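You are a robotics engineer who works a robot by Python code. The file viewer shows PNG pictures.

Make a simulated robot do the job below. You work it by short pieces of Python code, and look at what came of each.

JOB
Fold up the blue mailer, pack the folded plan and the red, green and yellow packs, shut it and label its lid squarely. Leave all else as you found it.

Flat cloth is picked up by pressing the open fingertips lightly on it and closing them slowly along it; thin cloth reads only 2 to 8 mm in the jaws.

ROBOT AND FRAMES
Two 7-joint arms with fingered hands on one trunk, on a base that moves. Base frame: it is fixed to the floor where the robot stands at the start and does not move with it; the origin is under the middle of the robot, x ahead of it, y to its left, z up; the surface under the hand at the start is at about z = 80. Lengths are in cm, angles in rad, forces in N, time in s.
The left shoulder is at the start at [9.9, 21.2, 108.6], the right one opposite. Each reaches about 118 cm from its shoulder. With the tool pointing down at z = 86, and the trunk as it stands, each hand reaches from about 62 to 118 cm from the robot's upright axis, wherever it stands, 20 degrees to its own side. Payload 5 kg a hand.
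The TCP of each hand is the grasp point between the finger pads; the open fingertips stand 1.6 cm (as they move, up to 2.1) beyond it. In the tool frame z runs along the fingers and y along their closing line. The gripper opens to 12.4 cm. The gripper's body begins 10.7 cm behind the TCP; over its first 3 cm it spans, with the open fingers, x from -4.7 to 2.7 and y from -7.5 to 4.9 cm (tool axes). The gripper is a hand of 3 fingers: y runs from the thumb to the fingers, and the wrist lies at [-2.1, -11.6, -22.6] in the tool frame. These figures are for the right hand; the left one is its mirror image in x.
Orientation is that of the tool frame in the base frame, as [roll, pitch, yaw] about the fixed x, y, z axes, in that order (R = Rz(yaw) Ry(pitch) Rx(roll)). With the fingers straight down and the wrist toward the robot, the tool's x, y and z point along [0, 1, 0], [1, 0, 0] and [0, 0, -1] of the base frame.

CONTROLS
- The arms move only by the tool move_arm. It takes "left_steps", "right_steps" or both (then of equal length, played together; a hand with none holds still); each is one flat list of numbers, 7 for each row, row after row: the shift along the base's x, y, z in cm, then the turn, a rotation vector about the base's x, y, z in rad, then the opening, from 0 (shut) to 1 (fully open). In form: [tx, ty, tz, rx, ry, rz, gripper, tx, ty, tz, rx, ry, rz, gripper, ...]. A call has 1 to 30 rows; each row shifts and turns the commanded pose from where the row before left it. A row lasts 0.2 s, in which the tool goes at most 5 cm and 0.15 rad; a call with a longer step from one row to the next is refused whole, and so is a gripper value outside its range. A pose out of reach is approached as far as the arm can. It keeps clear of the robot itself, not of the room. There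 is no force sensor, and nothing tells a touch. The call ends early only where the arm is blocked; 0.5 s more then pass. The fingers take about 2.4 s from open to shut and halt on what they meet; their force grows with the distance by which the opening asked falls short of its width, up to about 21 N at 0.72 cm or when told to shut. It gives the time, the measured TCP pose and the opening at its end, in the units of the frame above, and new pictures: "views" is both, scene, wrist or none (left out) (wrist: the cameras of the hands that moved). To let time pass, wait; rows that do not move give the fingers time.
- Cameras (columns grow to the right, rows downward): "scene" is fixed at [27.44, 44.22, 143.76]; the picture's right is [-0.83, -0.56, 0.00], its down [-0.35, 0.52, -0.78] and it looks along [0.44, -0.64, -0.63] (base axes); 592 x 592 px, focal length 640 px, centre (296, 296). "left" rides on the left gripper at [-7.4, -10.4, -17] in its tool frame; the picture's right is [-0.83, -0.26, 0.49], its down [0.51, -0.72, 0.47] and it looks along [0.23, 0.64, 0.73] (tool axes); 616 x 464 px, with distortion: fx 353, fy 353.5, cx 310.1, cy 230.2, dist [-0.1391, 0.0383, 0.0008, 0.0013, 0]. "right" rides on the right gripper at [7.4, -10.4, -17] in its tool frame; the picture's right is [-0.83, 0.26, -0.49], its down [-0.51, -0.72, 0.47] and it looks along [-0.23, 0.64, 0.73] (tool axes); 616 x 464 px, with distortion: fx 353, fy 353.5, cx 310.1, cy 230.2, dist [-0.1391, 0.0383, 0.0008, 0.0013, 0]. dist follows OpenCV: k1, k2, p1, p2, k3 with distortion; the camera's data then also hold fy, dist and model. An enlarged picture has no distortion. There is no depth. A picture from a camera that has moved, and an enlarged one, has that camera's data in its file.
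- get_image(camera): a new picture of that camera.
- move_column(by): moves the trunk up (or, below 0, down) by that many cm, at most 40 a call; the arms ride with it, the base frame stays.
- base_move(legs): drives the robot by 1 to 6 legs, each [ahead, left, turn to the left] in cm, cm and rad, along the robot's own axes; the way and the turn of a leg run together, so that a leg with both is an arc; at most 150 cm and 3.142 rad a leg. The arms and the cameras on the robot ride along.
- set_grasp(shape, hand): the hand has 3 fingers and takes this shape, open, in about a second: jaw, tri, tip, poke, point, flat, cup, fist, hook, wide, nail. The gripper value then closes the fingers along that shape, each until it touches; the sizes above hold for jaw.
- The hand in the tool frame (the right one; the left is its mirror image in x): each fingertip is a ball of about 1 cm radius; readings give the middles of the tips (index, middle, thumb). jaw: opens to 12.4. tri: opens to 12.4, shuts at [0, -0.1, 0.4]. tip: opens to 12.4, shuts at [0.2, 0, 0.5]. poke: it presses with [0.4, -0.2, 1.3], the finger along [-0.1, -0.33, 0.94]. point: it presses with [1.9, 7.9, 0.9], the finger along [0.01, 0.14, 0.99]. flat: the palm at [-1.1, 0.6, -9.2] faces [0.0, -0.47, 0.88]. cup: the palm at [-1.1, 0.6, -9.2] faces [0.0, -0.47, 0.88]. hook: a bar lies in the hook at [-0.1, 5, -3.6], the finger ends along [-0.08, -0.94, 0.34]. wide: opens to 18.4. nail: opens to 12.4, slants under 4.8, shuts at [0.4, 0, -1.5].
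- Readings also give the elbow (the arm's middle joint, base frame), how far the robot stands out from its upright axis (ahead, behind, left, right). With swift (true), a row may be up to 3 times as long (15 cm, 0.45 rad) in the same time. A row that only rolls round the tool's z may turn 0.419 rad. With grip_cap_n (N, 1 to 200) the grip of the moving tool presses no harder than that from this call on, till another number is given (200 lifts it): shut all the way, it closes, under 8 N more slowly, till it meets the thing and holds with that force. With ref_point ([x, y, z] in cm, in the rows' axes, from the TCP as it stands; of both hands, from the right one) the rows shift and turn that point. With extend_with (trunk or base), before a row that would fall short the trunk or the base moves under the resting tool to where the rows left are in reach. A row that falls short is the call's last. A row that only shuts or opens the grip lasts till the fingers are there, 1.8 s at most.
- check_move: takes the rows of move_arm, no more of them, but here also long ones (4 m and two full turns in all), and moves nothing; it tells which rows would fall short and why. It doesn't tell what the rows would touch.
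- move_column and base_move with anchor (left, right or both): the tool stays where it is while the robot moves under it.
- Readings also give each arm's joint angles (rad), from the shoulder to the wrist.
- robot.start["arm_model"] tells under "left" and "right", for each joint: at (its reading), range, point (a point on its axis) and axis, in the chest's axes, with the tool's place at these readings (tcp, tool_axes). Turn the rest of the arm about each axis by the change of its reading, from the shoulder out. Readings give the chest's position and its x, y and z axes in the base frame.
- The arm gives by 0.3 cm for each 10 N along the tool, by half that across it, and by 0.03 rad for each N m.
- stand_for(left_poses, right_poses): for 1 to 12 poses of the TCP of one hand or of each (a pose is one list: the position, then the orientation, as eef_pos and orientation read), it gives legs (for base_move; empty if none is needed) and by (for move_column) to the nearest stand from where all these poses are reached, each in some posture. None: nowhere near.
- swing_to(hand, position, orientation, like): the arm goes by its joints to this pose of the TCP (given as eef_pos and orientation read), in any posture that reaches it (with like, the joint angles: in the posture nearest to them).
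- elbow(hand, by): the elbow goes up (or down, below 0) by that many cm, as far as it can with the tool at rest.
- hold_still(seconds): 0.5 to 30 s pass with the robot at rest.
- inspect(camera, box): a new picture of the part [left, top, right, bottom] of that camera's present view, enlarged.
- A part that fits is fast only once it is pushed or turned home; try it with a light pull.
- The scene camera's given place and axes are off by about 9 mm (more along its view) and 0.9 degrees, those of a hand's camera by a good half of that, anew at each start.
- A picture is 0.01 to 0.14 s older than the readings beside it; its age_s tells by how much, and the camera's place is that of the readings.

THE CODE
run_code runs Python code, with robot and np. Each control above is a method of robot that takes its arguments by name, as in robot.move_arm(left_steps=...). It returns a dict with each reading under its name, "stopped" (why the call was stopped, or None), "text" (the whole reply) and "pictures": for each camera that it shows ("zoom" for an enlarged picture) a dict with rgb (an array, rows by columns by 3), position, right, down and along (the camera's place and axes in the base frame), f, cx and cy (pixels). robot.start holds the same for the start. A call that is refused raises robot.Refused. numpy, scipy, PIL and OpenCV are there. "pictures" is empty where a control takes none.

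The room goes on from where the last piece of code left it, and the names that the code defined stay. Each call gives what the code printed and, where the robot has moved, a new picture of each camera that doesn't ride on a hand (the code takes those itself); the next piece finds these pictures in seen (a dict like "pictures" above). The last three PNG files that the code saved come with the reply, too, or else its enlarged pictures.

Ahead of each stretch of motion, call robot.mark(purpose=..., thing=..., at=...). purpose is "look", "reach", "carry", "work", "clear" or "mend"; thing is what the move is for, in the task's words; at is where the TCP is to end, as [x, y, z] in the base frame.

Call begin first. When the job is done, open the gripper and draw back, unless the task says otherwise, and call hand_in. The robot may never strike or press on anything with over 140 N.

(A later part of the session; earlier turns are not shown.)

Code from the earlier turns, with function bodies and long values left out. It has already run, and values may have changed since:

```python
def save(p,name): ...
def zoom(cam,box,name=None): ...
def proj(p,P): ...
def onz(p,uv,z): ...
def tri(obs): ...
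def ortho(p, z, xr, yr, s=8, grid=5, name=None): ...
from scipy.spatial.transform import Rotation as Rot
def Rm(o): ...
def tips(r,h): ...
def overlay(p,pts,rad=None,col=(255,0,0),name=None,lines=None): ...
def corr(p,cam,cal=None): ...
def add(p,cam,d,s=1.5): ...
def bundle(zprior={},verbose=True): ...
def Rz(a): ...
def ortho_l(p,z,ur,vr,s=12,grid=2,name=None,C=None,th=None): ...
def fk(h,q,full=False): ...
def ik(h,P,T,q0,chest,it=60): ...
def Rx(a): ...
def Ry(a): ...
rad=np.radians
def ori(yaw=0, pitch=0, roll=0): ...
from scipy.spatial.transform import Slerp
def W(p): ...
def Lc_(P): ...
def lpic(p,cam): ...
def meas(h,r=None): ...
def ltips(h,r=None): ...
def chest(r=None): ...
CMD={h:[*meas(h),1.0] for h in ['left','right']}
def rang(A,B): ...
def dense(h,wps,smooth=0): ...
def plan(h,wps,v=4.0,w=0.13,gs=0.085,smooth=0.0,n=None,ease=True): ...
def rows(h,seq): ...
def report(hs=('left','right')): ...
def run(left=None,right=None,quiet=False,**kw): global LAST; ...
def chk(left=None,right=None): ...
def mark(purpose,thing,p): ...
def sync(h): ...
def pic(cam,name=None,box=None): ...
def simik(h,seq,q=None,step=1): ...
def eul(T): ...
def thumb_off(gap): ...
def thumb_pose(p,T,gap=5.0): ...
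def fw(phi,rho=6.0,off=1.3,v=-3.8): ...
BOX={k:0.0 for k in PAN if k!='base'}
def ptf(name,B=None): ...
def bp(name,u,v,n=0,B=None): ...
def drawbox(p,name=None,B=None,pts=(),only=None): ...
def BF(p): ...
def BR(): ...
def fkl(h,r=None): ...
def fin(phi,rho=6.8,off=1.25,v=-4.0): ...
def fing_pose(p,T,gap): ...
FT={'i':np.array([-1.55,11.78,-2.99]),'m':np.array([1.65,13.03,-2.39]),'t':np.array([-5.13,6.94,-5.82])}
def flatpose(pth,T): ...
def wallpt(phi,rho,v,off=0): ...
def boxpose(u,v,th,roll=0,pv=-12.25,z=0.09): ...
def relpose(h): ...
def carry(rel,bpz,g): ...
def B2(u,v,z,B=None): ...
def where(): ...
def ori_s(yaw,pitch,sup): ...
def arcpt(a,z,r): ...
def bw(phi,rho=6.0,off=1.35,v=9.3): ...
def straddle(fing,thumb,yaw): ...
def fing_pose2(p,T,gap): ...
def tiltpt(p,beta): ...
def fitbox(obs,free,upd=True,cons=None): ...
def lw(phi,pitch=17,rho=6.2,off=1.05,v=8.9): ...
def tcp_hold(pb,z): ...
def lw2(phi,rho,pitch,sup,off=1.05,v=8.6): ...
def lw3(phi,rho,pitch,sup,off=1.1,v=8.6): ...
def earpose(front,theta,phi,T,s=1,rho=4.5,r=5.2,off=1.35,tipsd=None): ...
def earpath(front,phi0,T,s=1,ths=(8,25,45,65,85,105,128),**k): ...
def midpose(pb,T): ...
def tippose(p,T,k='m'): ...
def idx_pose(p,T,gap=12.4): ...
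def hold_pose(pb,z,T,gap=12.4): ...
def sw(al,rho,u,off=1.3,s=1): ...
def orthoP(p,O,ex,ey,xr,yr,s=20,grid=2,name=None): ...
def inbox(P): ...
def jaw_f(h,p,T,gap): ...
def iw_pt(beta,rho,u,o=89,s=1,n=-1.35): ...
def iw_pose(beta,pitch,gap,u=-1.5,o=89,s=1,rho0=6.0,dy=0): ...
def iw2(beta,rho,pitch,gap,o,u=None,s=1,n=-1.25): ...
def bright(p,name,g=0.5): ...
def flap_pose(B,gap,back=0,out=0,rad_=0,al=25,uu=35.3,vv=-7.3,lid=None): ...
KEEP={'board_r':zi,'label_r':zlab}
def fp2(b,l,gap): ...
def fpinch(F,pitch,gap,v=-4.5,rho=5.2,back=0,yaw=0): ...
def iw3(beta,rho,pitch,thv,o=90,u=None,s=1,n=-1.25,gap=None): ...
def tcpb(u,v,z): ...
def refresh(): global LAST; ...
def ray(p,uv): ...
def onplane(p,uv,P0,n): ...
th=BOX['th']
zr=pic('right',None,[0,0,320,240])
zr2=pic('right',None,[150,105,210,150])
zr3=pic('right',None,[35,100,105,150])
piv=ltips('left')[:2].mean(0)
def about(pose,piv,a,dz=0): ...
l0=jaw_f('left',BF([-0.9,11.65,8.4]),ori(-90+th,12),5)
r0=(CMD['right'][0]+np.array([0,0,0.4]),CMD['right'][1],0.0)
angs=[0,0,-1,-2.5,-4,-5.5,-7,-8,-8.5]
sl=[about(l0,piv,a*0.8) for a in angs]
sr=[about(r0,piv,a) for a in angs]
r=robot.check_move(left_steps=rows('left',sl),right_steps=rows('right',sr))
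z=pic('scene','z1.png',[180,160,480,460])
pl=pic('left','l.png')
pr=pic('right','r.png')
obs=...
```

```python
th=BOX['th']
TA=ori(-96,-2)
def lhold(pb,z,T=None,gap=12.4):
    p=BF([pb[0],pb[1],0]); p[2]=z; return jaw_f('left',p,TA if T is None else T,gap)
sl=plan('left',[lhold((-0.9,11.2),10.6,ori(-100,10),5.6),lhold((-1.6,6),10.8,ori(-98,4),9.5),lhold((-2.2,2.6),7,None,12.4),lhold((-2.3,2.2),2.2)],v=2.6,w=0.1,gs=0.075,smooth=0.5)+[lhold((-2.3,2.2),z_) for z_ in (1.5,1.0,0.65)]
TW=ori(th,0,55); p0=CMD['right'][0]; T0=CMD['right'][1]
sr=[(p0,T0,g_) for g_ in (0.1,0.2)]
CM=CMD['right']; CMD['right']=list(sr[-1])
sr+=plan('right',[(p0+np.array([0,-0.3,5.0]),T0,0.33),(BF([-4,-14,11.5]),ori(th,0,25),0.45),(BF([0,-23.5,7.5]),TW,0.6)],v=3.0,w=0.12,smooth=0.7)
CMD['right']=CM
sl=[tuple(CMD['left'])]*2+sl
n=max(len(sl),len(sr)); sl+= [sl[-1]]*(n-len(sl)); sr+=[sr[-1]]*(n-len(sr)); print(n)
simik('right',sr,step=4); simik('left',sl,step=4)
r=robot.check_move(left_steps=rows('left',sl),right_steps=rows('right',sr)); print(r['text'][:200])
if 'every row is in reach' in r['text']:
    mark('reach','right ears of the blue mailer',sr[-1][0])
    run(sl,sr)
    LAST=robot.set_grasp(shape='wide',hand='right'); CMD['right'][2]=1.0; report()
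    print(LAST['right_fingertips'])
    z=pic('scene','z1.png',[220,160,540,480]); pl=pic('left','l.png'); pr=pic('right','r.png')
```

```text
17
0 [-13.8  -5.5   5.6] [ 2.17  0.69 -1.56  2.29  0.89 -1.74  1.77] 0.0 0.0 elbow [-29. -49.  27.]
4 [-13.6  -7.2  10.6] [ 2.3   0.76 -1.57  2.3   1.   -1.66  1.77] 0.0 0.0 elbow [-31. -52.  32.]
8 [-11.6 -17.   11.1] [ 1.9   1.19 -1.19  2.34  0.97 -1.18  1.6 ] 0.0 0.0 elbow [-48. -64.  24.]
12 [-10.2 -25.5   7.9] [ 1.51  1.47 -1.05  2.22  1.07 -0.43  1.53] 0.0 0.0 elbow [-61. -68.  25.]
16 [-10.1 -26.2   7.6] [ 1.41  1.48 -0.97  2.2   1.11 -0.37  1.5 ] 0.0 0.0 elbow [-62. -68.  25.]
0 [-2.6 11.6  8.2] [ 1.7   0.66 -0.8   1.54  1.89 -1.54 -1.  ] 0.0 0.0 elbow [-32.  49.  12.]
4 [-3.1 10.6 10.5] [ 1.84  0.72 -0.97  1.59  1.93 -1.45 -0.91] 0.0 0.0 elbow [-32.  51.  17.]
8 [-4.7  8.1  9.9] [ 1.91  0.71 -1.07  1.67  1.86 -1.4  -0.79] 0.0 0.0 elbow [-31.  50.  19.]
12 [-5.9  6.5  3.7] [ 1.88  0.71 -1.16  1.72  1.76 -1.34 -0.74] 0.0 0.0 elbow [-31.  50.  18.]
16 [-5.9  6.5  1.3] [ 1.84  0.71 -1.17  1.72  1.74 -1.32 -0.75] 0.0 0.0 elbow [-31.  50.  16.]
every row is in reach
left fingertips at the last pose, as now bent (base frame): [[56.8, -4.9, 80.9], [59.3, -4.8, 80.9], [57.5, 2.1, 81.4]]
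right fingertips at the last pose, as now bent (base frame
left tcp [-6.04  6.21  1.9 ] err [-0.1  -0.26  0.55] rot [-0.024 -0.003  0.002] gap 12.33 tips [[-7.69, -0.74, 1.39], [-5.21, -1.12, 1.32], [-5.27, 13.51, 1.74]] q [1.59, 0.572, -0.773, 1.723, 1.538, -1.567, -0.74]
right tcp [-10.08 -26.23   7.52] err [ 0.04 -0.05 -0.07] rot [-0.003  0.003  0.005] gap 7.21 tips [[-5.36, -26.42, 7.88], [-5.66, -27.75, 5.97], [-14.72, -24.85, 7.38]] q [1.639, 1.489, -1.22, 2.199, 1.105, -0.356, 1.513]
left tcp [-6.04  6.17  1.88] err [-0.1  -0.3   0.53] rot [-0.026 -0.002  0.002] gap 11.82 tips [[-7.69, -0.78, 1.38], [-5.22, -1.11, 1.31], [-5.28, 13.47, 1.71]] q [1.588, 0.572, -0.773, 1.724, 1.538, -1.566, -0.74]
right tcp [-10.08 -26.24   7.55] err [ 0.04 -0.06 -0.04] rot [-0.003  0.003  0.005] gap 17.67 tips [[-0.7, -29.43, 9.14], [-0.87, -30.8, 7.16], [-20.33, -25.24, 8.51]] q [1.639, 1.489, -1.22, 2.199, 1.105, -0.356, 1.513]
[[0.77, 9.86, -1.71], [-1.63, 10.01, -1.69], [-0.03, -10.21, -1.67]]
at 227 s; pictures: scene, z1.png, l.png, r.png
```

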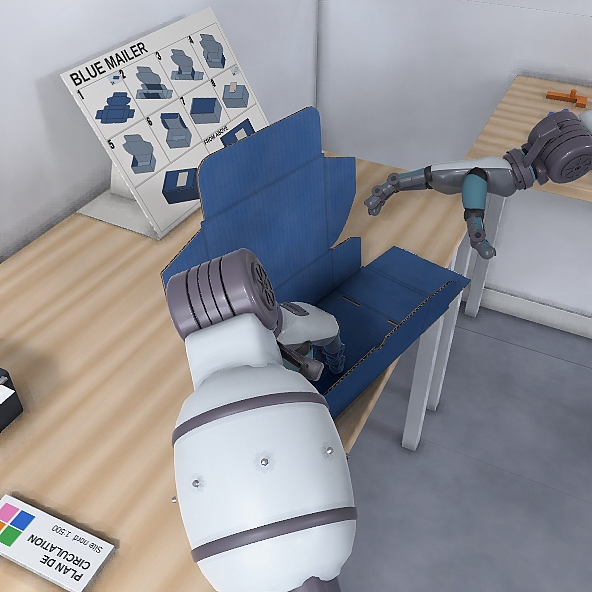

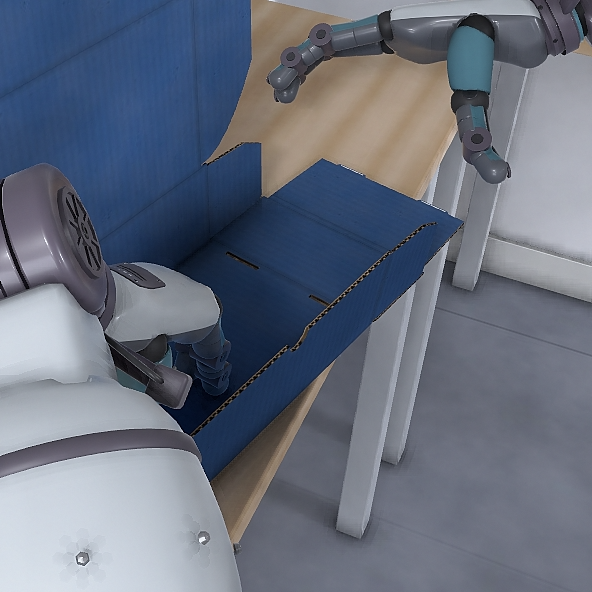

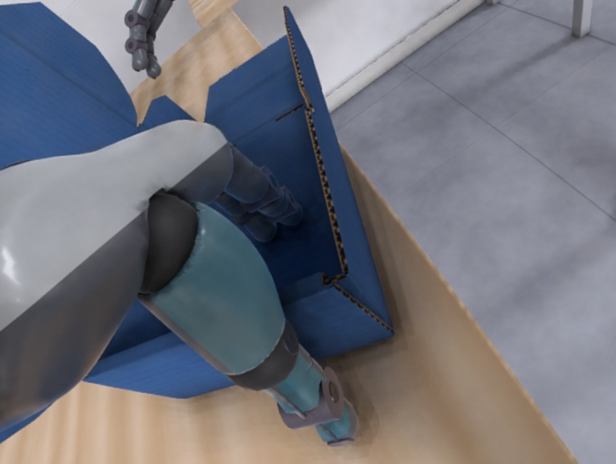

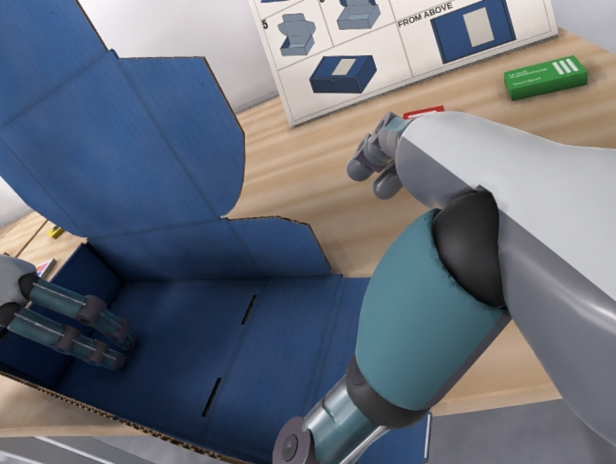

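```python
KEEP['above_r']=pic('right',None,[380,0,540,110]); KEEP['green_r']=pic('right',None,[470,20,616,130])
obs=[(z,'B',15.9,-12.1,0,(205,164)),(z,'iR',7.35,-28.52,0,(323,157)),(z,'iR',-7.35,-28.52,0,(464,224)),(z,'eFR',-13.95,-19.6,0,(437,224)),(z,'eBR',14.0,-19.6,0,(261,143)),
(pl,'oL',-8.08,12.25,-0.3,(393,335)),(pl,'F',-15.73,12.1,-0.15,(346,274)),(pl,'eFR',-13.95,-19.6,0,(285,7)),(pl,'oL',8.08,12.25,-0.3,(186,398)),
(pr,'B',15.9,-12.1,0,(224,217)),(pr,'dR',28.2,-18.17,0,(205,57)),(pr,'base',7.9,11.4,0,(121,281))]
fitbox(obs,['u','v','th','F','B','lid']); th=BOX['th']; TW=ori(th,0,55)
def wz(g): return float(np.interp(g,[0,8,12,15,17.7,18.4],[0.45,0.4,0.0,-0.8,-1.7,-1.9]))
def ears_pose(t,r,z=4.0,m=1.15,lean=0.35):
    a=rad(t); uu=8.0+lean-r*np.sin(a)+m*np.cos(a); vv=-11.95-r*np.cos(a)-m*np.sin(a)
    g=min(18.4,2*uu-2.0); return (BF([0,vv-0.2,z])-TW[:,2]*wz(g),TW,g/18.4)
wps=[(BF([0,-21.5,4.4])-TW[:,2]*wz(18.4),TW,1.0),(BF([0,-19.1,4.0])-TW[:,2]*wz(18.4),TW,1.0),ears_pose(3,6.9),ears_pose(15,6.8),ears_pose(30,6.6)]
sr=plan('right',wps,v=1.6,gs=0.04,smooth=0.3)
print([round(s_[2]*18.4,1) for s_ in sr])
mark('work','right ears of the blue mailer',sr[-1][0])
run(None,sr); print(LAST['right_fingertips'],inbox(ltips('right')).round(1))
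z=pic('scene','z1.png',[280,180,520,420]); pl=pic('left','l.png'); pr=pic('right','r.png')
```

```text
{'u': -4.67, 'v': -3.22, 'th': -13.56, 'F': 85.43, 'B': 84.19, 'lid': 2.2} res [[2, -2], [0, 1], [1, -2], [-3, -2], [0, 0], [3, 0], [2, 2], [1, 0], [-2, 0], [5, 1], [1, 2], [6, -1]]
[18.4, 18.4, 18.4, 18.4, 18.4, 18.2, 17.5, 16.8, 16.1, 15.4, 14.6, 13.9, 13.2, 12.5, 11.8, 11.1, 10.3, 10.1]
right tcp [ -9.11 -21.27   4.19] err [-0.08  0.02 -0.01] rot [ 0.    -0.007  0.003] gap 17.16 tips [[-0.35, -23.95, 5.55], [-0.37, -25.33, 3.67], [-18.3, -20.04, 4.76]] q [1.599, 1.377, -1.239, 2.204, 0.766, -0.394, 1.799]
[[0.74, 9.15, -1.21], [-1.58, 9.43, -1.24], [-0.01, -9.22, -1.13]] [[  9.1 -19.1   5.5]
 [  9.4 -20.5   3.6]
 [ -9.3 -19.6   4.7]]
at 231 s; pictures: scene, z1.png, l.png, r.png
```

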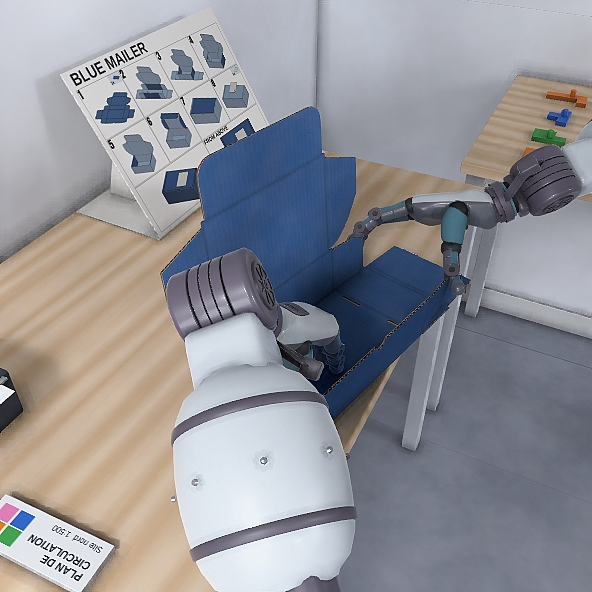

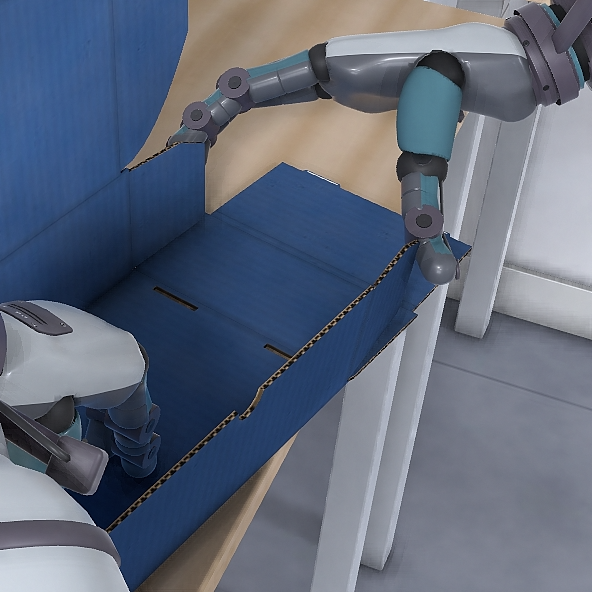

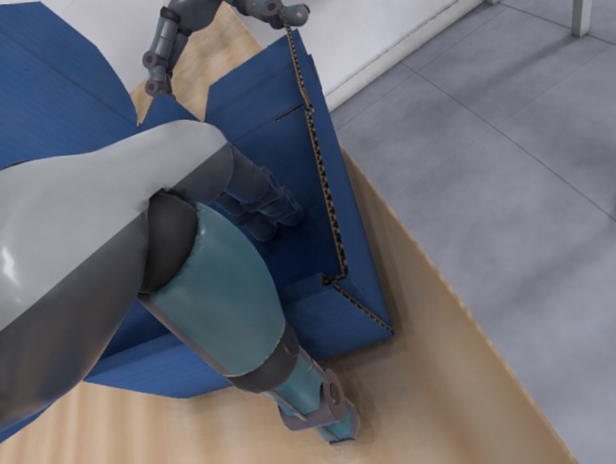

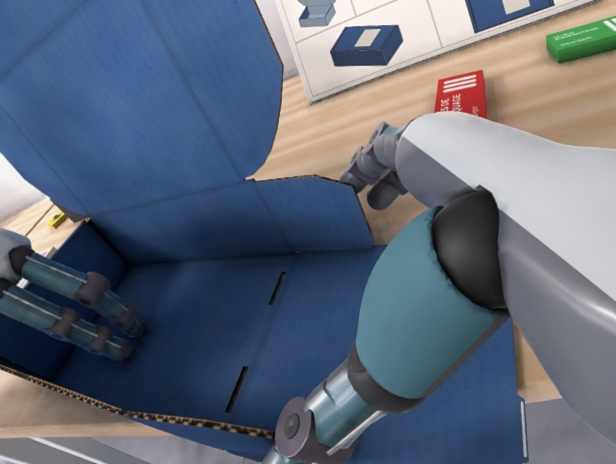

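```python
TW2=ori(th-3,0,55); GW=6.9
def pk(k,u,v,z=4.0,g=GW):
    o={'i':np.array([0.85,g/2+0.95,wz(g)]),'t':np.array([0,-(g/2+1.05),wz(g)-0.1])}[k]
    return (BF([u,v,z])-TW2@o,TW2,g/18.4)
def earc(t,r,m=1.15,lean=0.35):
    a=rad(t); return 8.0+lean-r*np.sin(a)+m*np.cos(a), -11.95-r*np.cos(a)-m*np.sin(a)
p0=CMD['right'][0]; dv=BR()[:,1]
sr=[(p0-dv*1.0,TW,17.6/18.4),(p0-dv*2.2,TW,17.6/18.4)]
CM=CMD['right']; CMD['right']=list(sr[-1])
sr+=plan('right',[pk('i',9.9,-22.8,4.9,16),pk('i',10.2,-22.5,4.8,GW)],v=2,gs=0.08,ease=False)
CMD['right']=CM
sr+=[sr[-1]]*2
l1=(CMD['left'][0]+np.array([0,0,-0.25]),CMD['left'][1],1.0)
mark('mend','right back ear of the blue mailer',sr[-1][0])
run([l1],sr); print(LAST['right_fingertips'],inbox(ltips('right')).round(1))
pr=pic('right','r.png')
```

```text
left tcp [-5.95  6.2   1.61] err [-0.01 -0.27  0.51] rot [-0.036 -0.005  0.003] gap 11.8 tips [[-7.59, -0.76, 1.18], [-5.14, -1.13, 1.11], [-5.19, 13.5, 1.36]] q [1.588, 0.579, -0.778, 1.724, 1.546, -1.55, -0.745]
right tcp [ -4.5  -26.94   4.5 ] err [-0.02  0.07  0.07] rot [-0.002 -0.     0.004] gap 6.9 tips [[-0.1, -27.28, 4.88], [-0.5, -28.68, 2.92], [-8.78, -25.4, 4.28]] q [1.646, 1.384, -1.253, 2.072, 0.995, -0.354, 1.592]
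[[0.83, 4.31, 0.53], [-1.61, 4.32, 0.46], [-0.02, -4.54, 0.35]] [[ 10.1 -22.3   4.8]
 [ 10.  -23.8   2.8]
 [  1.2 -22.5   4.2]]
at 234 s; pictures: scene, r.png
```

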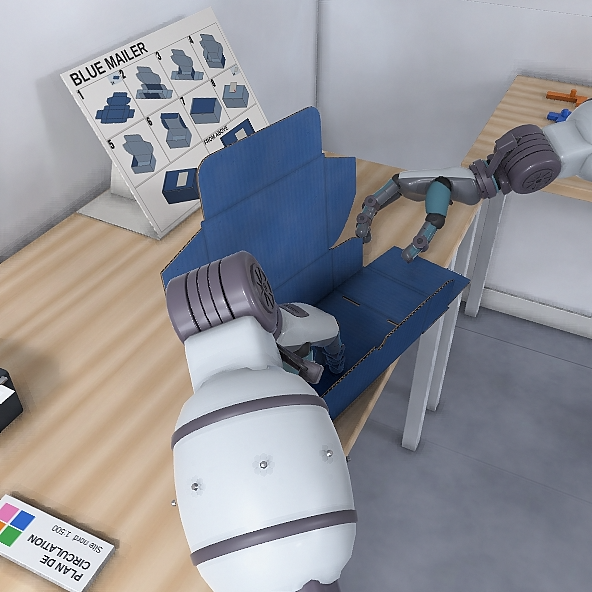

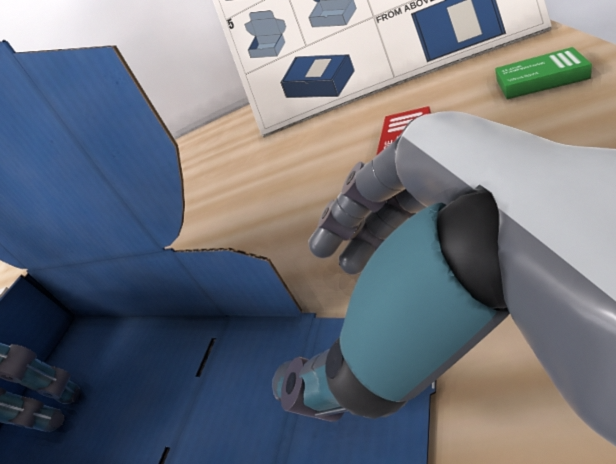

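```python
wps=[pk('i',10.1,-17.6,4.7)]+[pk('i',*earc(t,r_),4.7) for t,r_ in ((8,5.6),(25,5.5),(45,5.3),(65,5.0),(90,4.5),(112,4.3),(130,4.3))]
print([np.round(earc(t,r_),1) for t,r_ in ((8,5.6),(25,5.5),(45,5.3),(65,5.0),(90,4.5),(112,4.3),(130,4.3))])
sr=plan('right',wps,v=1.6,smooth=0.3)
mark('work','right back ear of the blue mailer',sr[-1][0])
run(None,sr); print(inbox(ltips('right')).round(1))
z=pic('scene','z1.png',[280,180,520,420]); pl=pic('left','l.png'); pr=pic('right','r.png')
```

```text
[array([  8.7, -17.7]), array([  7.1, -17.4]), array([  5.4, -16.5]), array([  4.3, -15.1]), array([  3.8, -13.1]), array([  3.9, -11.4]), array([  4.3, -10.1])]
right tcp [ -7.39 -13.5    4.47] err [-0.1   0.05  0.14] rot [-0.002  0.001  0.003] gap 6.83 tips [[-3.08, -13.82, 4.91], [-3.29, -15.17, 2.89], [-11.66, -11.96, 4.25]] q [1.555, 1.194, -1.161, 2.241, 0.553, -0.639, 2.005]
[[  4.   -9.9   4.8]
 [  4.1 -11.3   2.8]
 [ -4.8 -10.1   4.2]]
at 237 s; pictures: scene, z1.png, l.png, r.png
```

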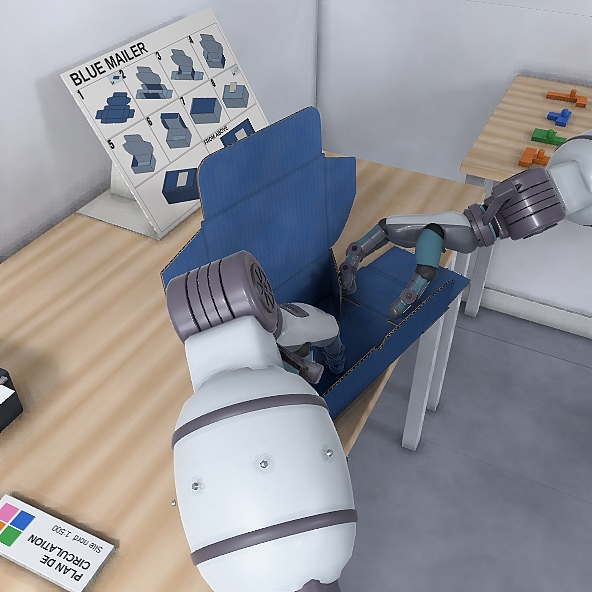

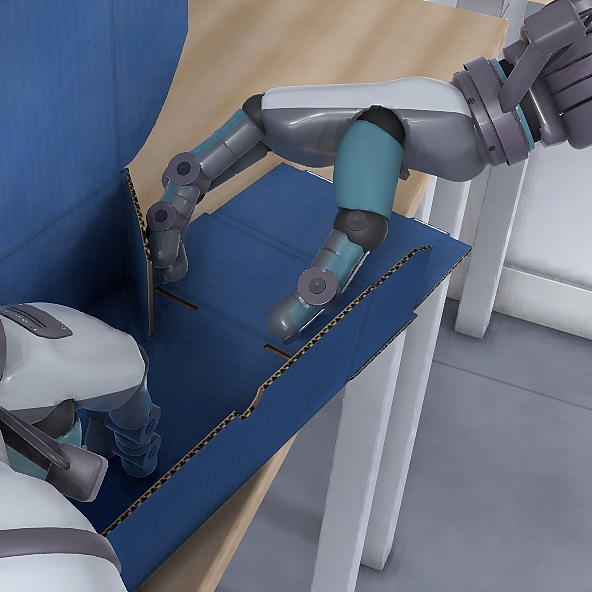

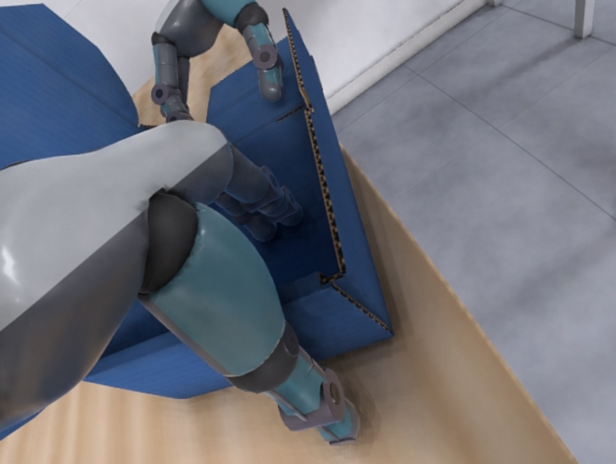

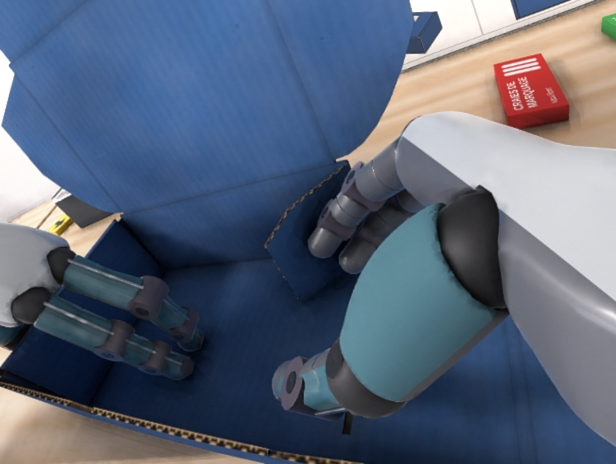

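```python
KEEP['red_r']=pic('right',None,[470,30,600,140])
BOX['eBR']=128; fitbox([(pr,'eBR',14.0,-19.6,-0.15,(266,246)),(pr,'eBR',8.7,-19.6,0,(300,299)),(z,'eBR',8.7,-19.6,-0.15,(152,333))],['eBR'])
wps=[pk('i',4.2,-16,4.7),pk('i',3.6,-20,4.7),pk('t',-7,-21.8,4.1),pk('t',-10.1,-21.6,4.1),pk('t',-10.1,-18.0,4.1)]
sr=plan('right',wps,v=2.6,smooth=0.35)
mark('reach','right front ear of the blue mailer',sr[-1][0])
run(None,sr); print(inbox(ltips('right')).round(1))
z=pic('scene','z1.png',[280,180,520,420]); pl=pic('left','l.png'); pr=pic('right','r.png')
```

```text
{'eBR': 131.81} res [[-1, 4], [-3, 4], [0, 3]]
right tcp [-14.48 -19.92   4.46] err [-0.01 -0.05  0.09] rot [ 0.003 -0.002  0.002] gap 6.91 tips [[-10.04, -20.34, 4.9], [-10.38, -21.59, 2.89], [-18.75, -18.38, 4.24]] q [1.531, 1.447, -1.213, 2.367, 0.485, -0.482, 2.105]
[[ -1.2 -17.9   4.8]
 [ -1.2 -19.2   2.8]
 [-10.1 -18.    4.1]]
at 239 s; pictures: scene, z1.png, l.png, r.png
```

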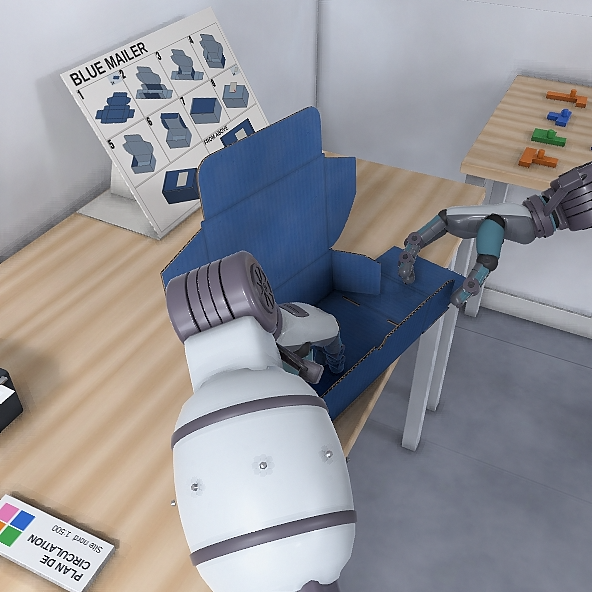

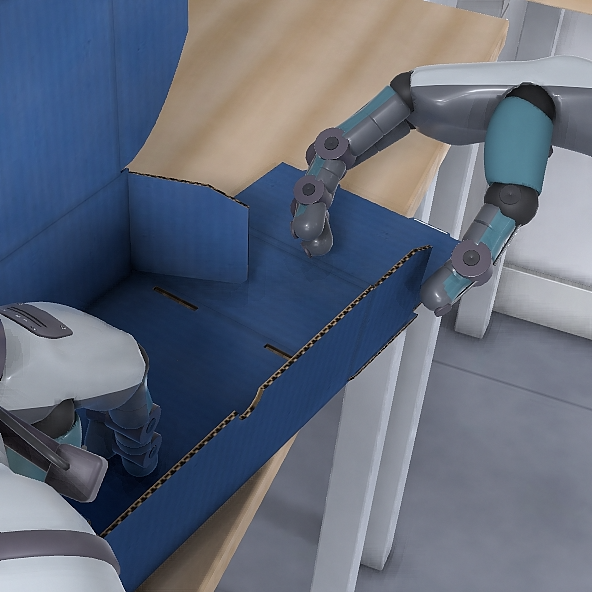

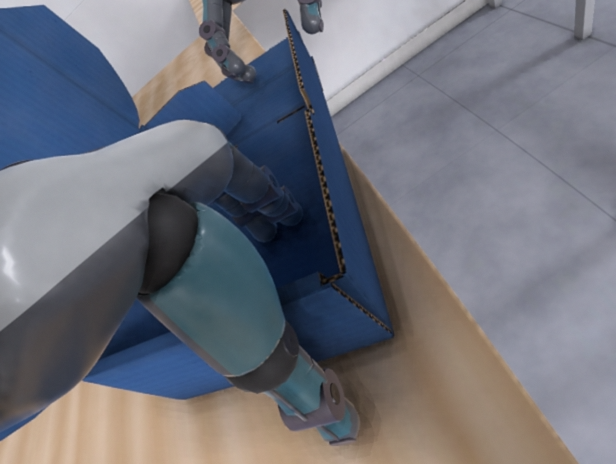

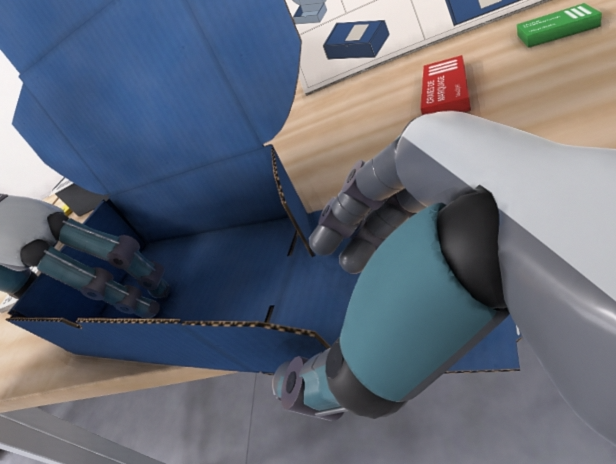

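```python
BOX['eBR']=65; fitbox([(z,'eBR',14.0,-19.6,-0.15,(248,207)),(z,'eBR',8.7,-19.6,-0.15,(247,281)),(pl,'eBR',14.0,-19.6,0,(227,100))][:2],['eBR'])
print(inbox(bp('eBR',12,-19.6,-0.15)).round(1))
pts=[(-9.0,-17.9),(-7.2,-17.8),(-5.6,-17.0),(-4.6,-15.4),(-4.45,-13),(-4.45,-10.5),(-4.45,-9.3)]
sr=plan('right',[pk('t',u_,v_,4.1) for u_,v_ in pts],v=1.5,smooth=0.3)
mark('work','right front ear of the blue mailer',sr[-1][0])
run(None,sr); print(inbox(ltips('right')).round(1))
z=pic('scene','z1.png',[280,180,520,420]); pl=pic('left','l.png'); pr=pic('right','r.png')
```

```text
{'eBR': 68.25} res [[-1, 1], [0, -1]]
[  1.3 -14.8   4.5]
right tcp [ -7.1  -12.68   4.31] err [-0.17  0.06 -0.06] rot [ 0.003 -0.002  0.002] gap 6.8 tips [[-2.73, -13.05, 4.67], [-3.0, -14.34, 2.74], [-11.39, -11.12, 4.2]] q [1.583, 1.178, -1.187, 2.238, 0.534, -0.646, 2.033]
[[  4.2  -9.1   4.6]
 [  4.2 -10.4   2.6]
 [ -4.7  -9.3   4.1]]
at 242 s; pictures: scene, z1.png, l.png, r.png
```

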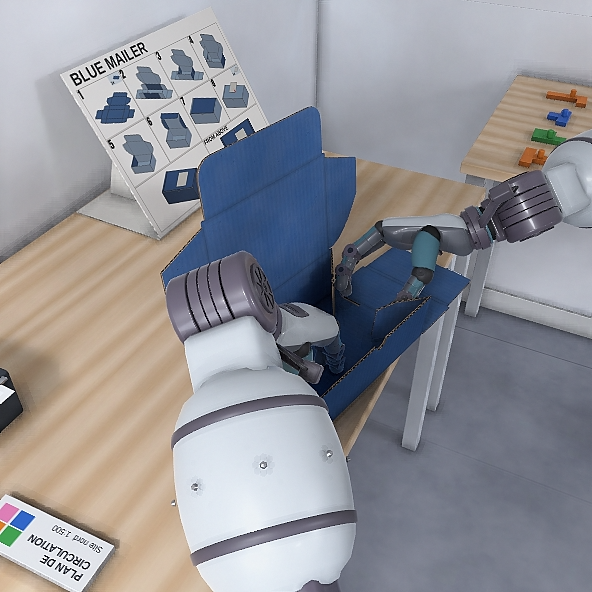

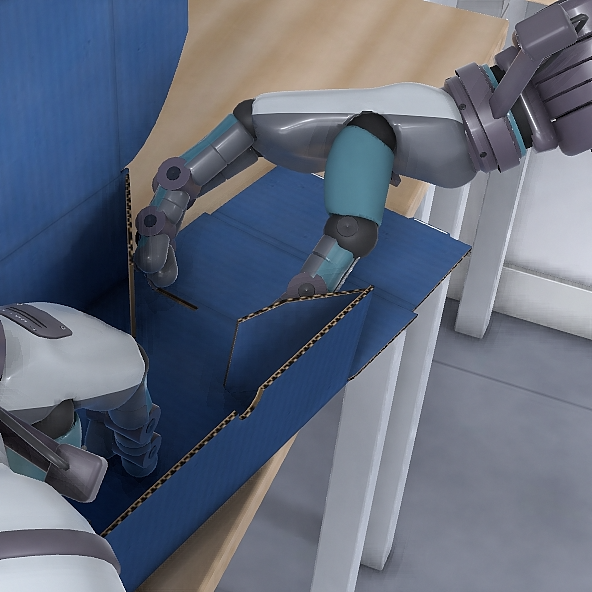

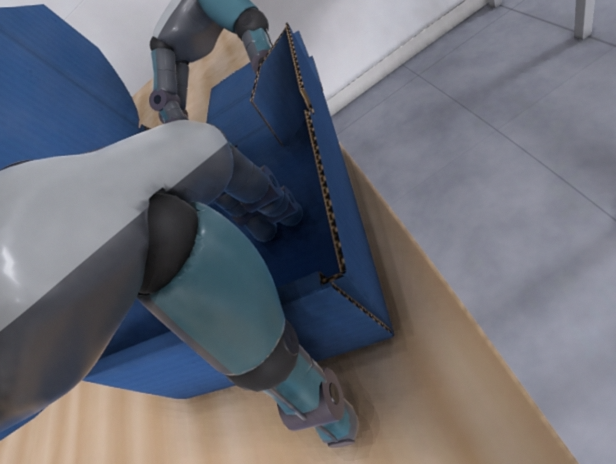

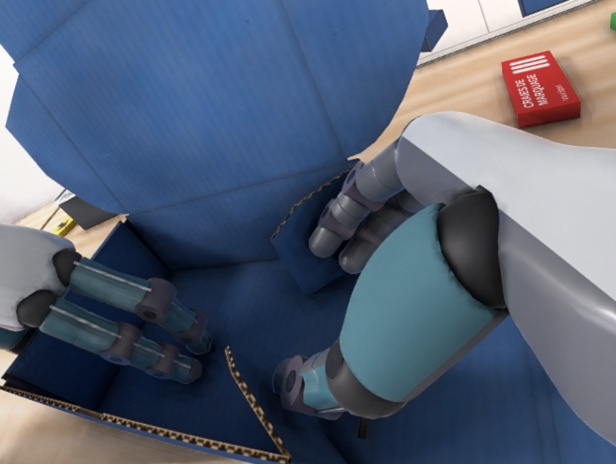

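```python
BOX.update(eBR=140,eFR=140)
fitbox([(pr,'eBR',14.0,-19.6,-0.15,(272,238)),(pr,'eBR',8.7,-19.6,0,(305,294)),(z,'eBR',8.7,-19.6,-0.15,(133,333)),(z,'eFR',-13.95,-19.6,-0.15,(238,322)),(z,'eFR',-8.7,-19.6,-0.15,(225,385)),(pr,'eFR',-13.95,-19.6,-0.15,(227,348)),(z,'F',-15.73,-12.1,-0.15,(372,288)),(z,'B',15.9,-12.1,-0.15,(127,169)),(pl,'F',-15.73,-12.1,-0.15,(288,24))],['eBR','eFR','F','B'])
wps=[(CMD['right'][0]+BR()@np.array([0.2,dv_,0]),TW2,g_/18.4) for dv_,g_ in ((0.6,7.3),(1.1,7.7),(1.5,8.1))]
mark('work','right ears of the blue mailer',wps[-1][0])
run(None,wps); print(inbox(ltips('right')).round(1))
z=pic('scene','z1.png',[280,180,520,420]); pl=pic('left','l.png'); pr=pic('right','r.png')
```

```text
{'eBR': 139.99, 'eFR': 140.54, 'F': 84.78, 'B': 82.36} res [[-2, 2], [-4, 1], [0, 2], [-3, 0], [-4, 2], [2, 3], [2, 0], [-5, -4], [1, -2]]
right tcp [ -6.42 -11.31   4.43] err [-0.03  0.02  0.06] rot [ 0.004  0.    -0.003] gap 8.28 tips [[-1.38, -11.87, 4.75], [-1.8, -13.27, 2.9], [-11.51, -9.45, 4.07]] q [1.583, 1.14, -1.18, 2.231, 0.525, -0.682, 2.039]
[[ 5.2 -7.6  4.7]
 [ 5.1 -9.1  2.8]
 [-5.2 -7.7  4. ]]
at 244 s; pictures: scene, z1.png, l.png, r.png
```

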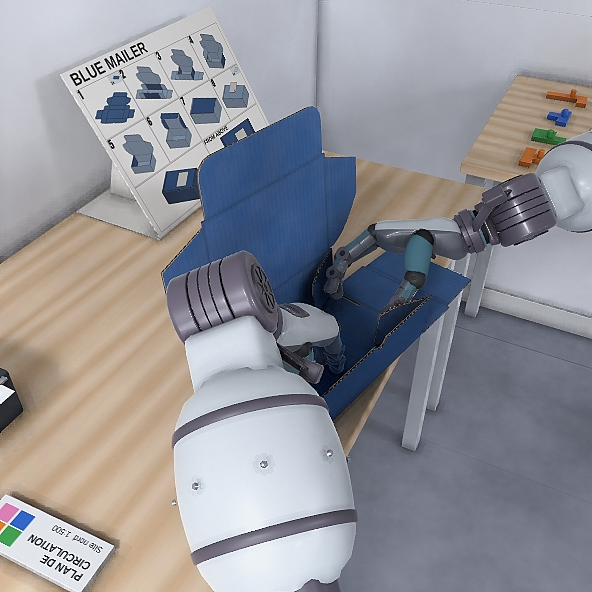

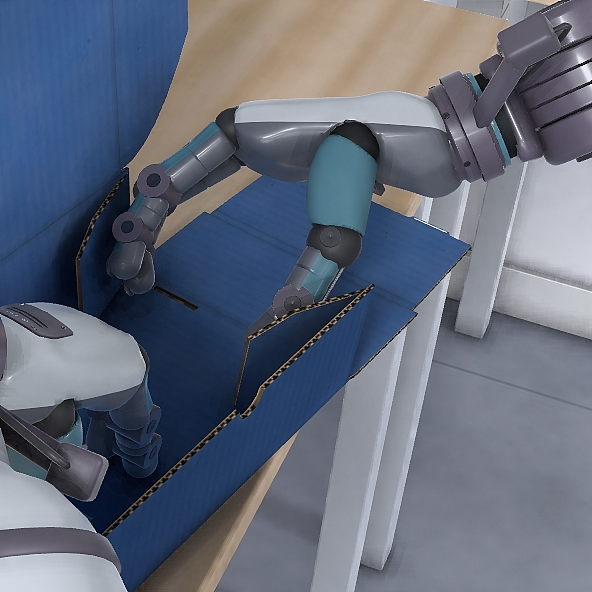

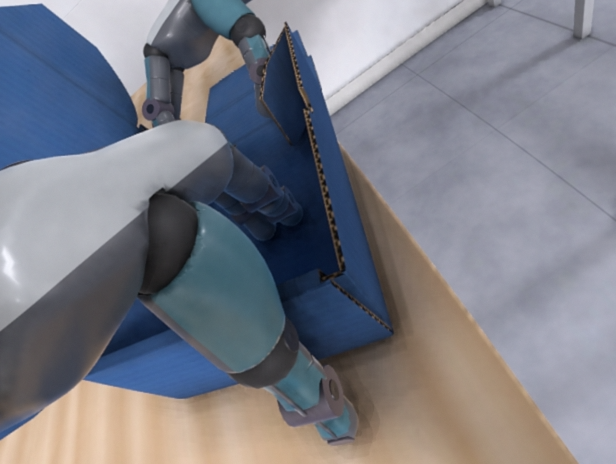

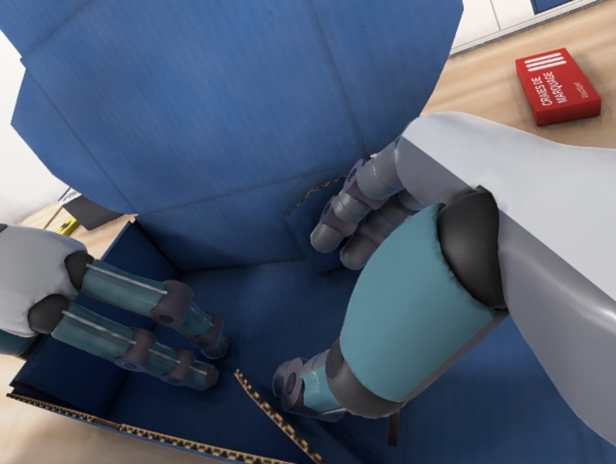

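```python
FR={k:v*np.array([-1,1,1]) for k,v in FT.items()}
def rtip(p,T,k='m'): return (np.array(p,float)-T@FR[k],T,1.0)
TR1=ori(74+th,13)
st=rtip([-18.0,-33.5,2.0],TR1); print(st[0])
Tm=Slerp([0,1],Rot.from_matrix([TW2,TR1]))
gw=6.9/18.4
wps=[(BF([0,-12,4.3]),TW2,gw),(BF([0,-19,5]),TW2,gw),(BF([-4,-27,7]),Tm(0.25).as_matrix(),gw),(np.array([-22,-38,4.5]),Tm(0.8).as_matrix(),gw),(st[0],TR1,gw)]
sr=plan('right',wps,v=3.5,w=0.13,smooth=0.8); print(len(sr))
q=simik('right',sr,step=4)
r=robot.check_move(right_steps=rows('right',sr)); print(r['text'][:200])
if 'every row is in reach' in r['text']:
    mark('reach','right side wall of the blue mailer',sr[-1][0])
    run(None,sr)
    LAST=robot.set_grasp(shape='flat',hand='right'); CMD['right'][2]=1.0; report()
    print(LAST['right_fingertips'])
    z=pic('scene','z1.png',[280,160,580,460]); pl=pic('left','l.png'); pr=pic('right','r.png')
```

```text
[-25.21520416 -43.20125727  -2.70968537]
17
0 [ -6.7 -12.4   4.4] [ 1.47  1.15 -1.06  2.23  0.57 -0.68  1.96] 0.0 0.0 elbow [-50. -63.  15.]
4 [-11.3 -24.3   5.9] [ 1.3   1.45 -0.9   2.24  0.96 -0.39  1.51] 0.0 0.0 elbow [-61. -68.  23.]
8 [-17.2 -31.5   6.3] [ 1.42  1.65 -1.03  2.18  2.1  -0.35 -0.03] 0.0 0.0 elbow [-67. -69.  30.]
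12 [-21.4 -37.2   4.6] [ 1.76  1.71 -1.33  2.12  2.31 -0.62 -0.72] 0.0 0.0 elbow [-70. -69.  31.]
16 [-25.2 -43.2  -2.7] [ 1.83  1.74 -1.52  2.06  2.33 -0.73 -1.22] 0.0 0.0 elbow [-72. -69.  30.]
every row is in reach
right fingertips at the last pose, as now bent (base frame): [[45.9, -48.4, 78.0], [48.1, -49.3, 78.1], [43.2, -57.1, 76.0]]
right tcp [-25.2  -43.23  -2.76] err [ 0.02 -0.03 -0.05] rot [ 0.    -0.003  0.003] gap 6.8 tips [[-23.72, -39.01, -2.22], [-21.77, -40.12, -2.29], [-27.36, -46.99, -4.06]] q [1.772, 1.74, -1.473, 2.058, 2.347, -0.724, -1.243]
left tcp [-5.92  5.91  1.69] err [ 0.02 -0.55  0.59] rot [-0.037 -0.004  0.001] gap 11.69 tips [[-7.58, -1.04, 1.27], [-5.18, -1.43, 1.2], [-5.17, 13.11, 1.51]] q [1.587, 0.576, -0.78, 1.723, 1.546, -1.548, -0.747]
right tcp [-25.19 -43.23  -2.74] err [ 0.03 -0.03 -0.03] rot [-0.001 -0.002  0.002] gap 11.87 tips [[-21.46, -33.36, 2.07], [-18.02, -33.43, 2.15], [-27.67, -35.88, 4.11]] q [1.772, 1.74, -1.471, 2.058, 2.344, -0.724, -1.239]
[[1.6, 11.25, -2.35], [-1.43, 12.85, -2.06], [5.77, 6.59, -5.52]]
at 250 s; pictures: scene, z1.png, l.png, r.png
```

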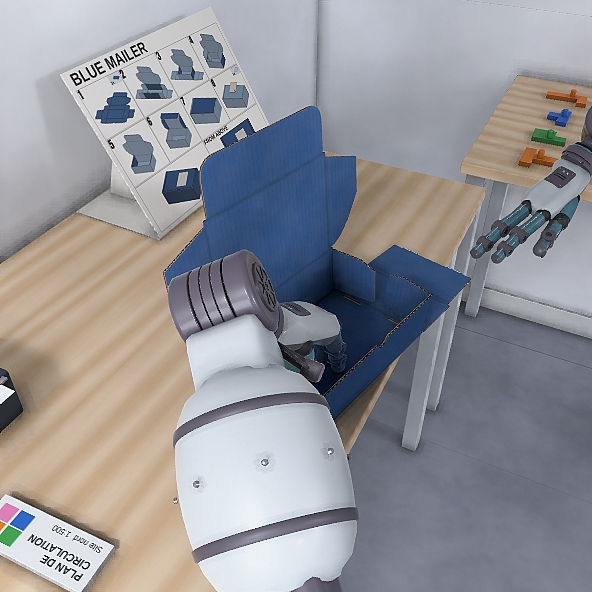

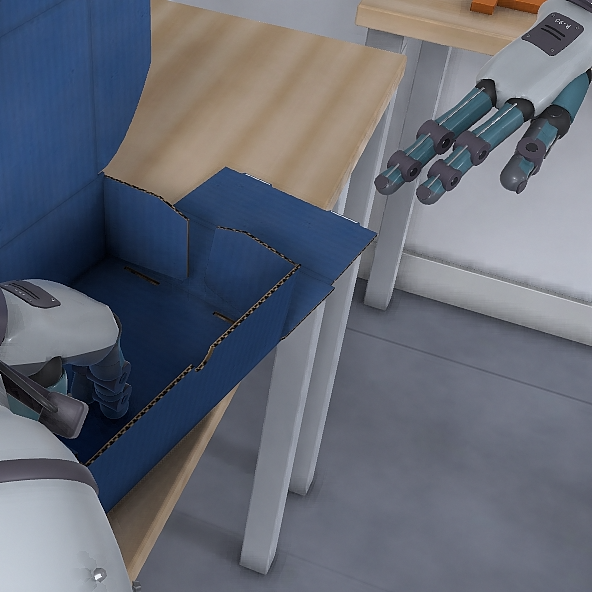

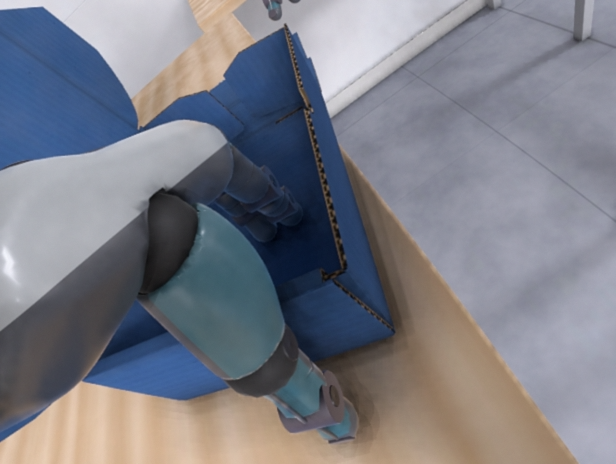

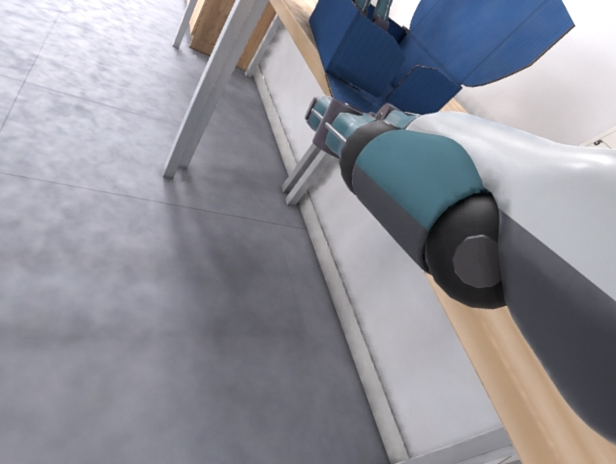

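```python
BOX.update(eBR=80,eFR=80)
obs=[(z,'iR',7.35,-28.52,0,(226,167)),(z,'iR',-7.35,-28.52,0,(377,235)),(z,'eBR',14.0,-19.6,-0.15,(188,220)),(z,'eBR',8.7,-19.6,-0.15,(188,277)),(z,'eFR',-13.95,-19.6,-0.15,(215,238)),(z,'F',-15.73,-12.1,-0.15,(298,267)),(z,'B',15.9,-12.1,-0.15,(104,175)),
(pl,'oL',-8.08,12.25,-0.3,(395,333)),(pl,'F',-15.73,12.1,-0.15,(346,272)),(pl,'oL',8.08,12.25,-0.3,(189,400)),(pl,'F',-15.73,-12.1,-0.15,(285,25))]
fitbox(obs,['u','v','th','F','B','eBR','eFR']); th=BOX['th']
TR2=ori(76+th,8)
wps=[rtip([-16.6,-33.2,-1.3],TR1),rtip([-16.0,-31.5,-2.5],TR1),rtip([-15.3,-27.2,-2.5],TR1),rtip([-15.2,-26.6,-0.7],TR1),rtip([-14.8,-26.4,1.0],TR1),rtip([-13.7,-26.6,2.3],TR1),rtip(BF(sw(28,12.2,-2.2,s=-1)),TR1),rtip(BF(sw(42,13,-0.6,s=-1)),TR2)]
print([inbox(w_[0]+w_[1]@FR['m']).round(1) for w_ in wps])
sr=plan('right',wps,v=1.4,smooth=0.3); print(len(sr))
r=robot.check_move(right_steps=rows('right',sr)); print(r['text'][:100])
mark('work','right side wall of the blue mailer',sr[-1][0])
run(None,sr); print(inbox(ltips('right')).round(1)); report(['left'])
z=pic('scene','z1.png',[280,160,580,460]); pl=pic('left','l.png'); pr=pic('right','r.png')
```

```text
{'u': -4.75, 'v': -3.58, 'th': -13.3, 'F': 86.83, 'B': 84.51, 'eBR': 85.97, 'eFR': 81.1} res [[1, -1], [1, -1], [1, 0], [0, 1], [-2, -9], [0, -2], [-1, -5], [5, 1], [0, 2], [-2, 0], [1, -1]]
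[array([ -4.7, -31.6,  -1.4]), array([ -4.5, -29.8,  -2.6]), array([ -4.8, -25.4,  -2.6]), array([ -4.9, -24.8,  -0.8]), array([ -4.5, -24.5,   0.9]), array([ -3.4, -24.5,   2.2]), array([ -2.2, -23.6,   4.5]), array([ -0.6, -22.8,   7.6])]
18
every row is in reach
right fingertips at the last pose, as now bent (base frame): [[53.8, -33.7, 88
right tcp [-17.63 -36.04   4.16] err [-0.06 -0.13  0.08] rot [-0.004 -0.003  0.003] gap 0.01 tips [[-13.97, -25.33, 8.61], [-10.64, -25.51, 8.18], [-19.45, -28.23, 10.8]] q [1.819, 1.524, -1.264, 2.047, 2.037, -0.885, -0.778]
[[ -4.  -23.3   8.5]
 [ -0.7 -22.7   8.1]
 [ -8.6 -27.4  10.7]]
left tcp [-5.93  5.95  1.7 ] err [ 0.01 -0.51  0.6 ] rot [-0.038 -0.005 -0.002] gap 11.66 tips [[-7.6, -1.0, 1.29], [-5.13, -1.38, 1.26], [-5.16, 13.15, 1.51]] q [1.587, 0.576, -0.78, 1.723, 1.546, -1.55, -0.747]
at 259 s; pictures: scene, z1.png, l.png, r.png
```

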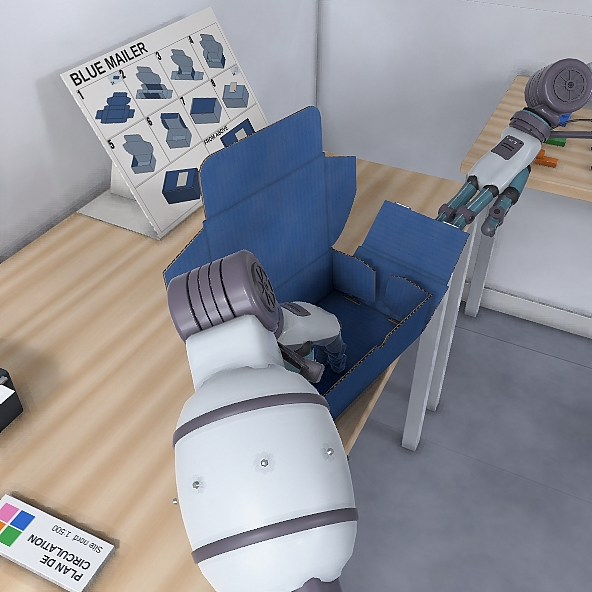

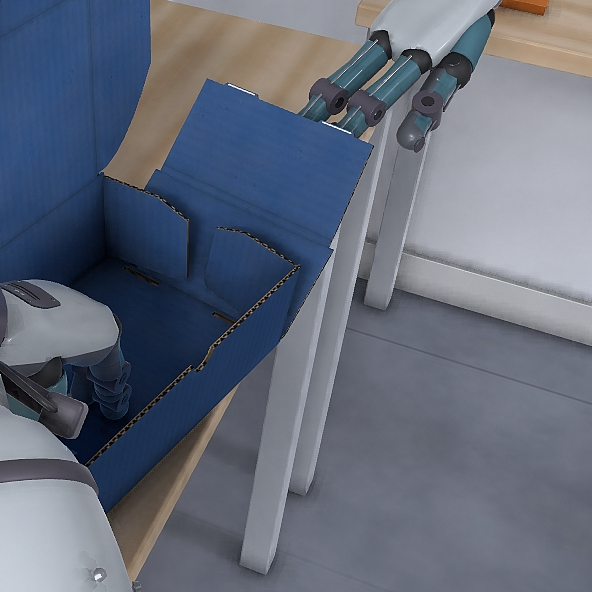

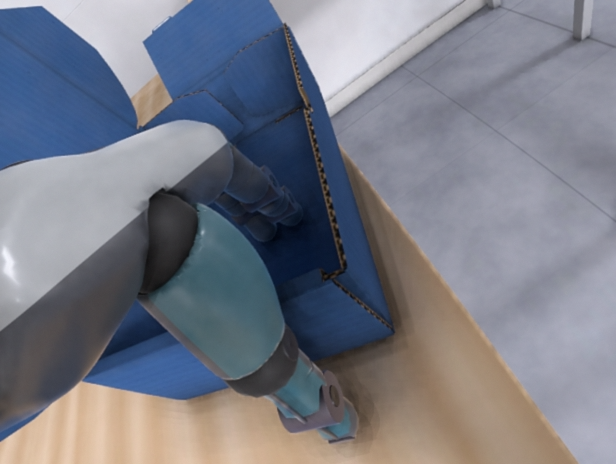

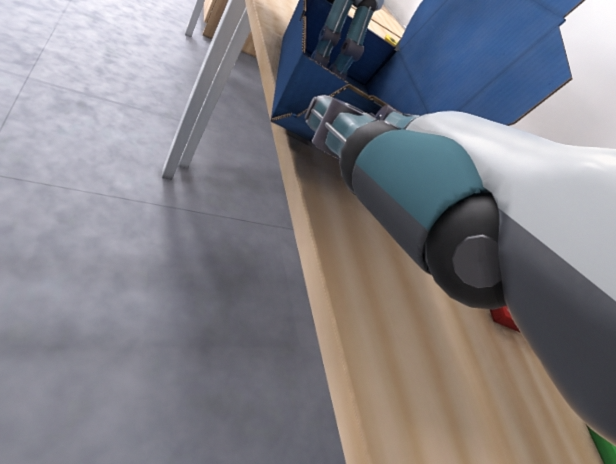

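```python
TR3=ori(84+th,8)
wps=[rtip(BF(sw(a,r_,u_,s=-1,off=1.25)),T_) for a,r_,u_,T_ in ((55,13.5,-0.4,ori(79+th,8)),(70,14.0,-0.3,ori(82+th,8)),(82,14.4,-0.2,TR3),(91,14.6,-0.2,TR3))]
sr=plan('right',wps,v=1.6,smooth=0.3); print(len(sr))
r=robot.check_move(right_steps=rows('right',sr)); print(r['text'][:100])
mark('work','right side wall of the blue mailer',sr[-1][0])
run(None,sr); print(inbox(ltips('right')).round(1))
z=pic('scene','z1.png',[280,160,580,460]); pl=pic('left','l.png'); pr=pic('right','r.png')
```

```text
10
every row is in reach
right fingertips at the last pose, as now bent (base frame): [[55.2, -24.6, 95
right tcp [-13.74 -27.63  10.94] err [-0.25 -0.03 -0.03] rot [0.002 0.002 0.004] gap 11.9 tips [[-11.51, -16.47, 15.7], [-8.15, -16.01, 15.56], [-16.6, -20.18, 17.63]] q [2.032, 1.321, -1.3, 1.998, 2.037, -1.031, -0.668]
[[ -3.6 -14.1  15.6]
 [ -0.4 -12.9  15.5]
 [ -7.7 -18.9  17.5]]
at 265 s; pictures: scene, z1.png, l.png, r.png
```

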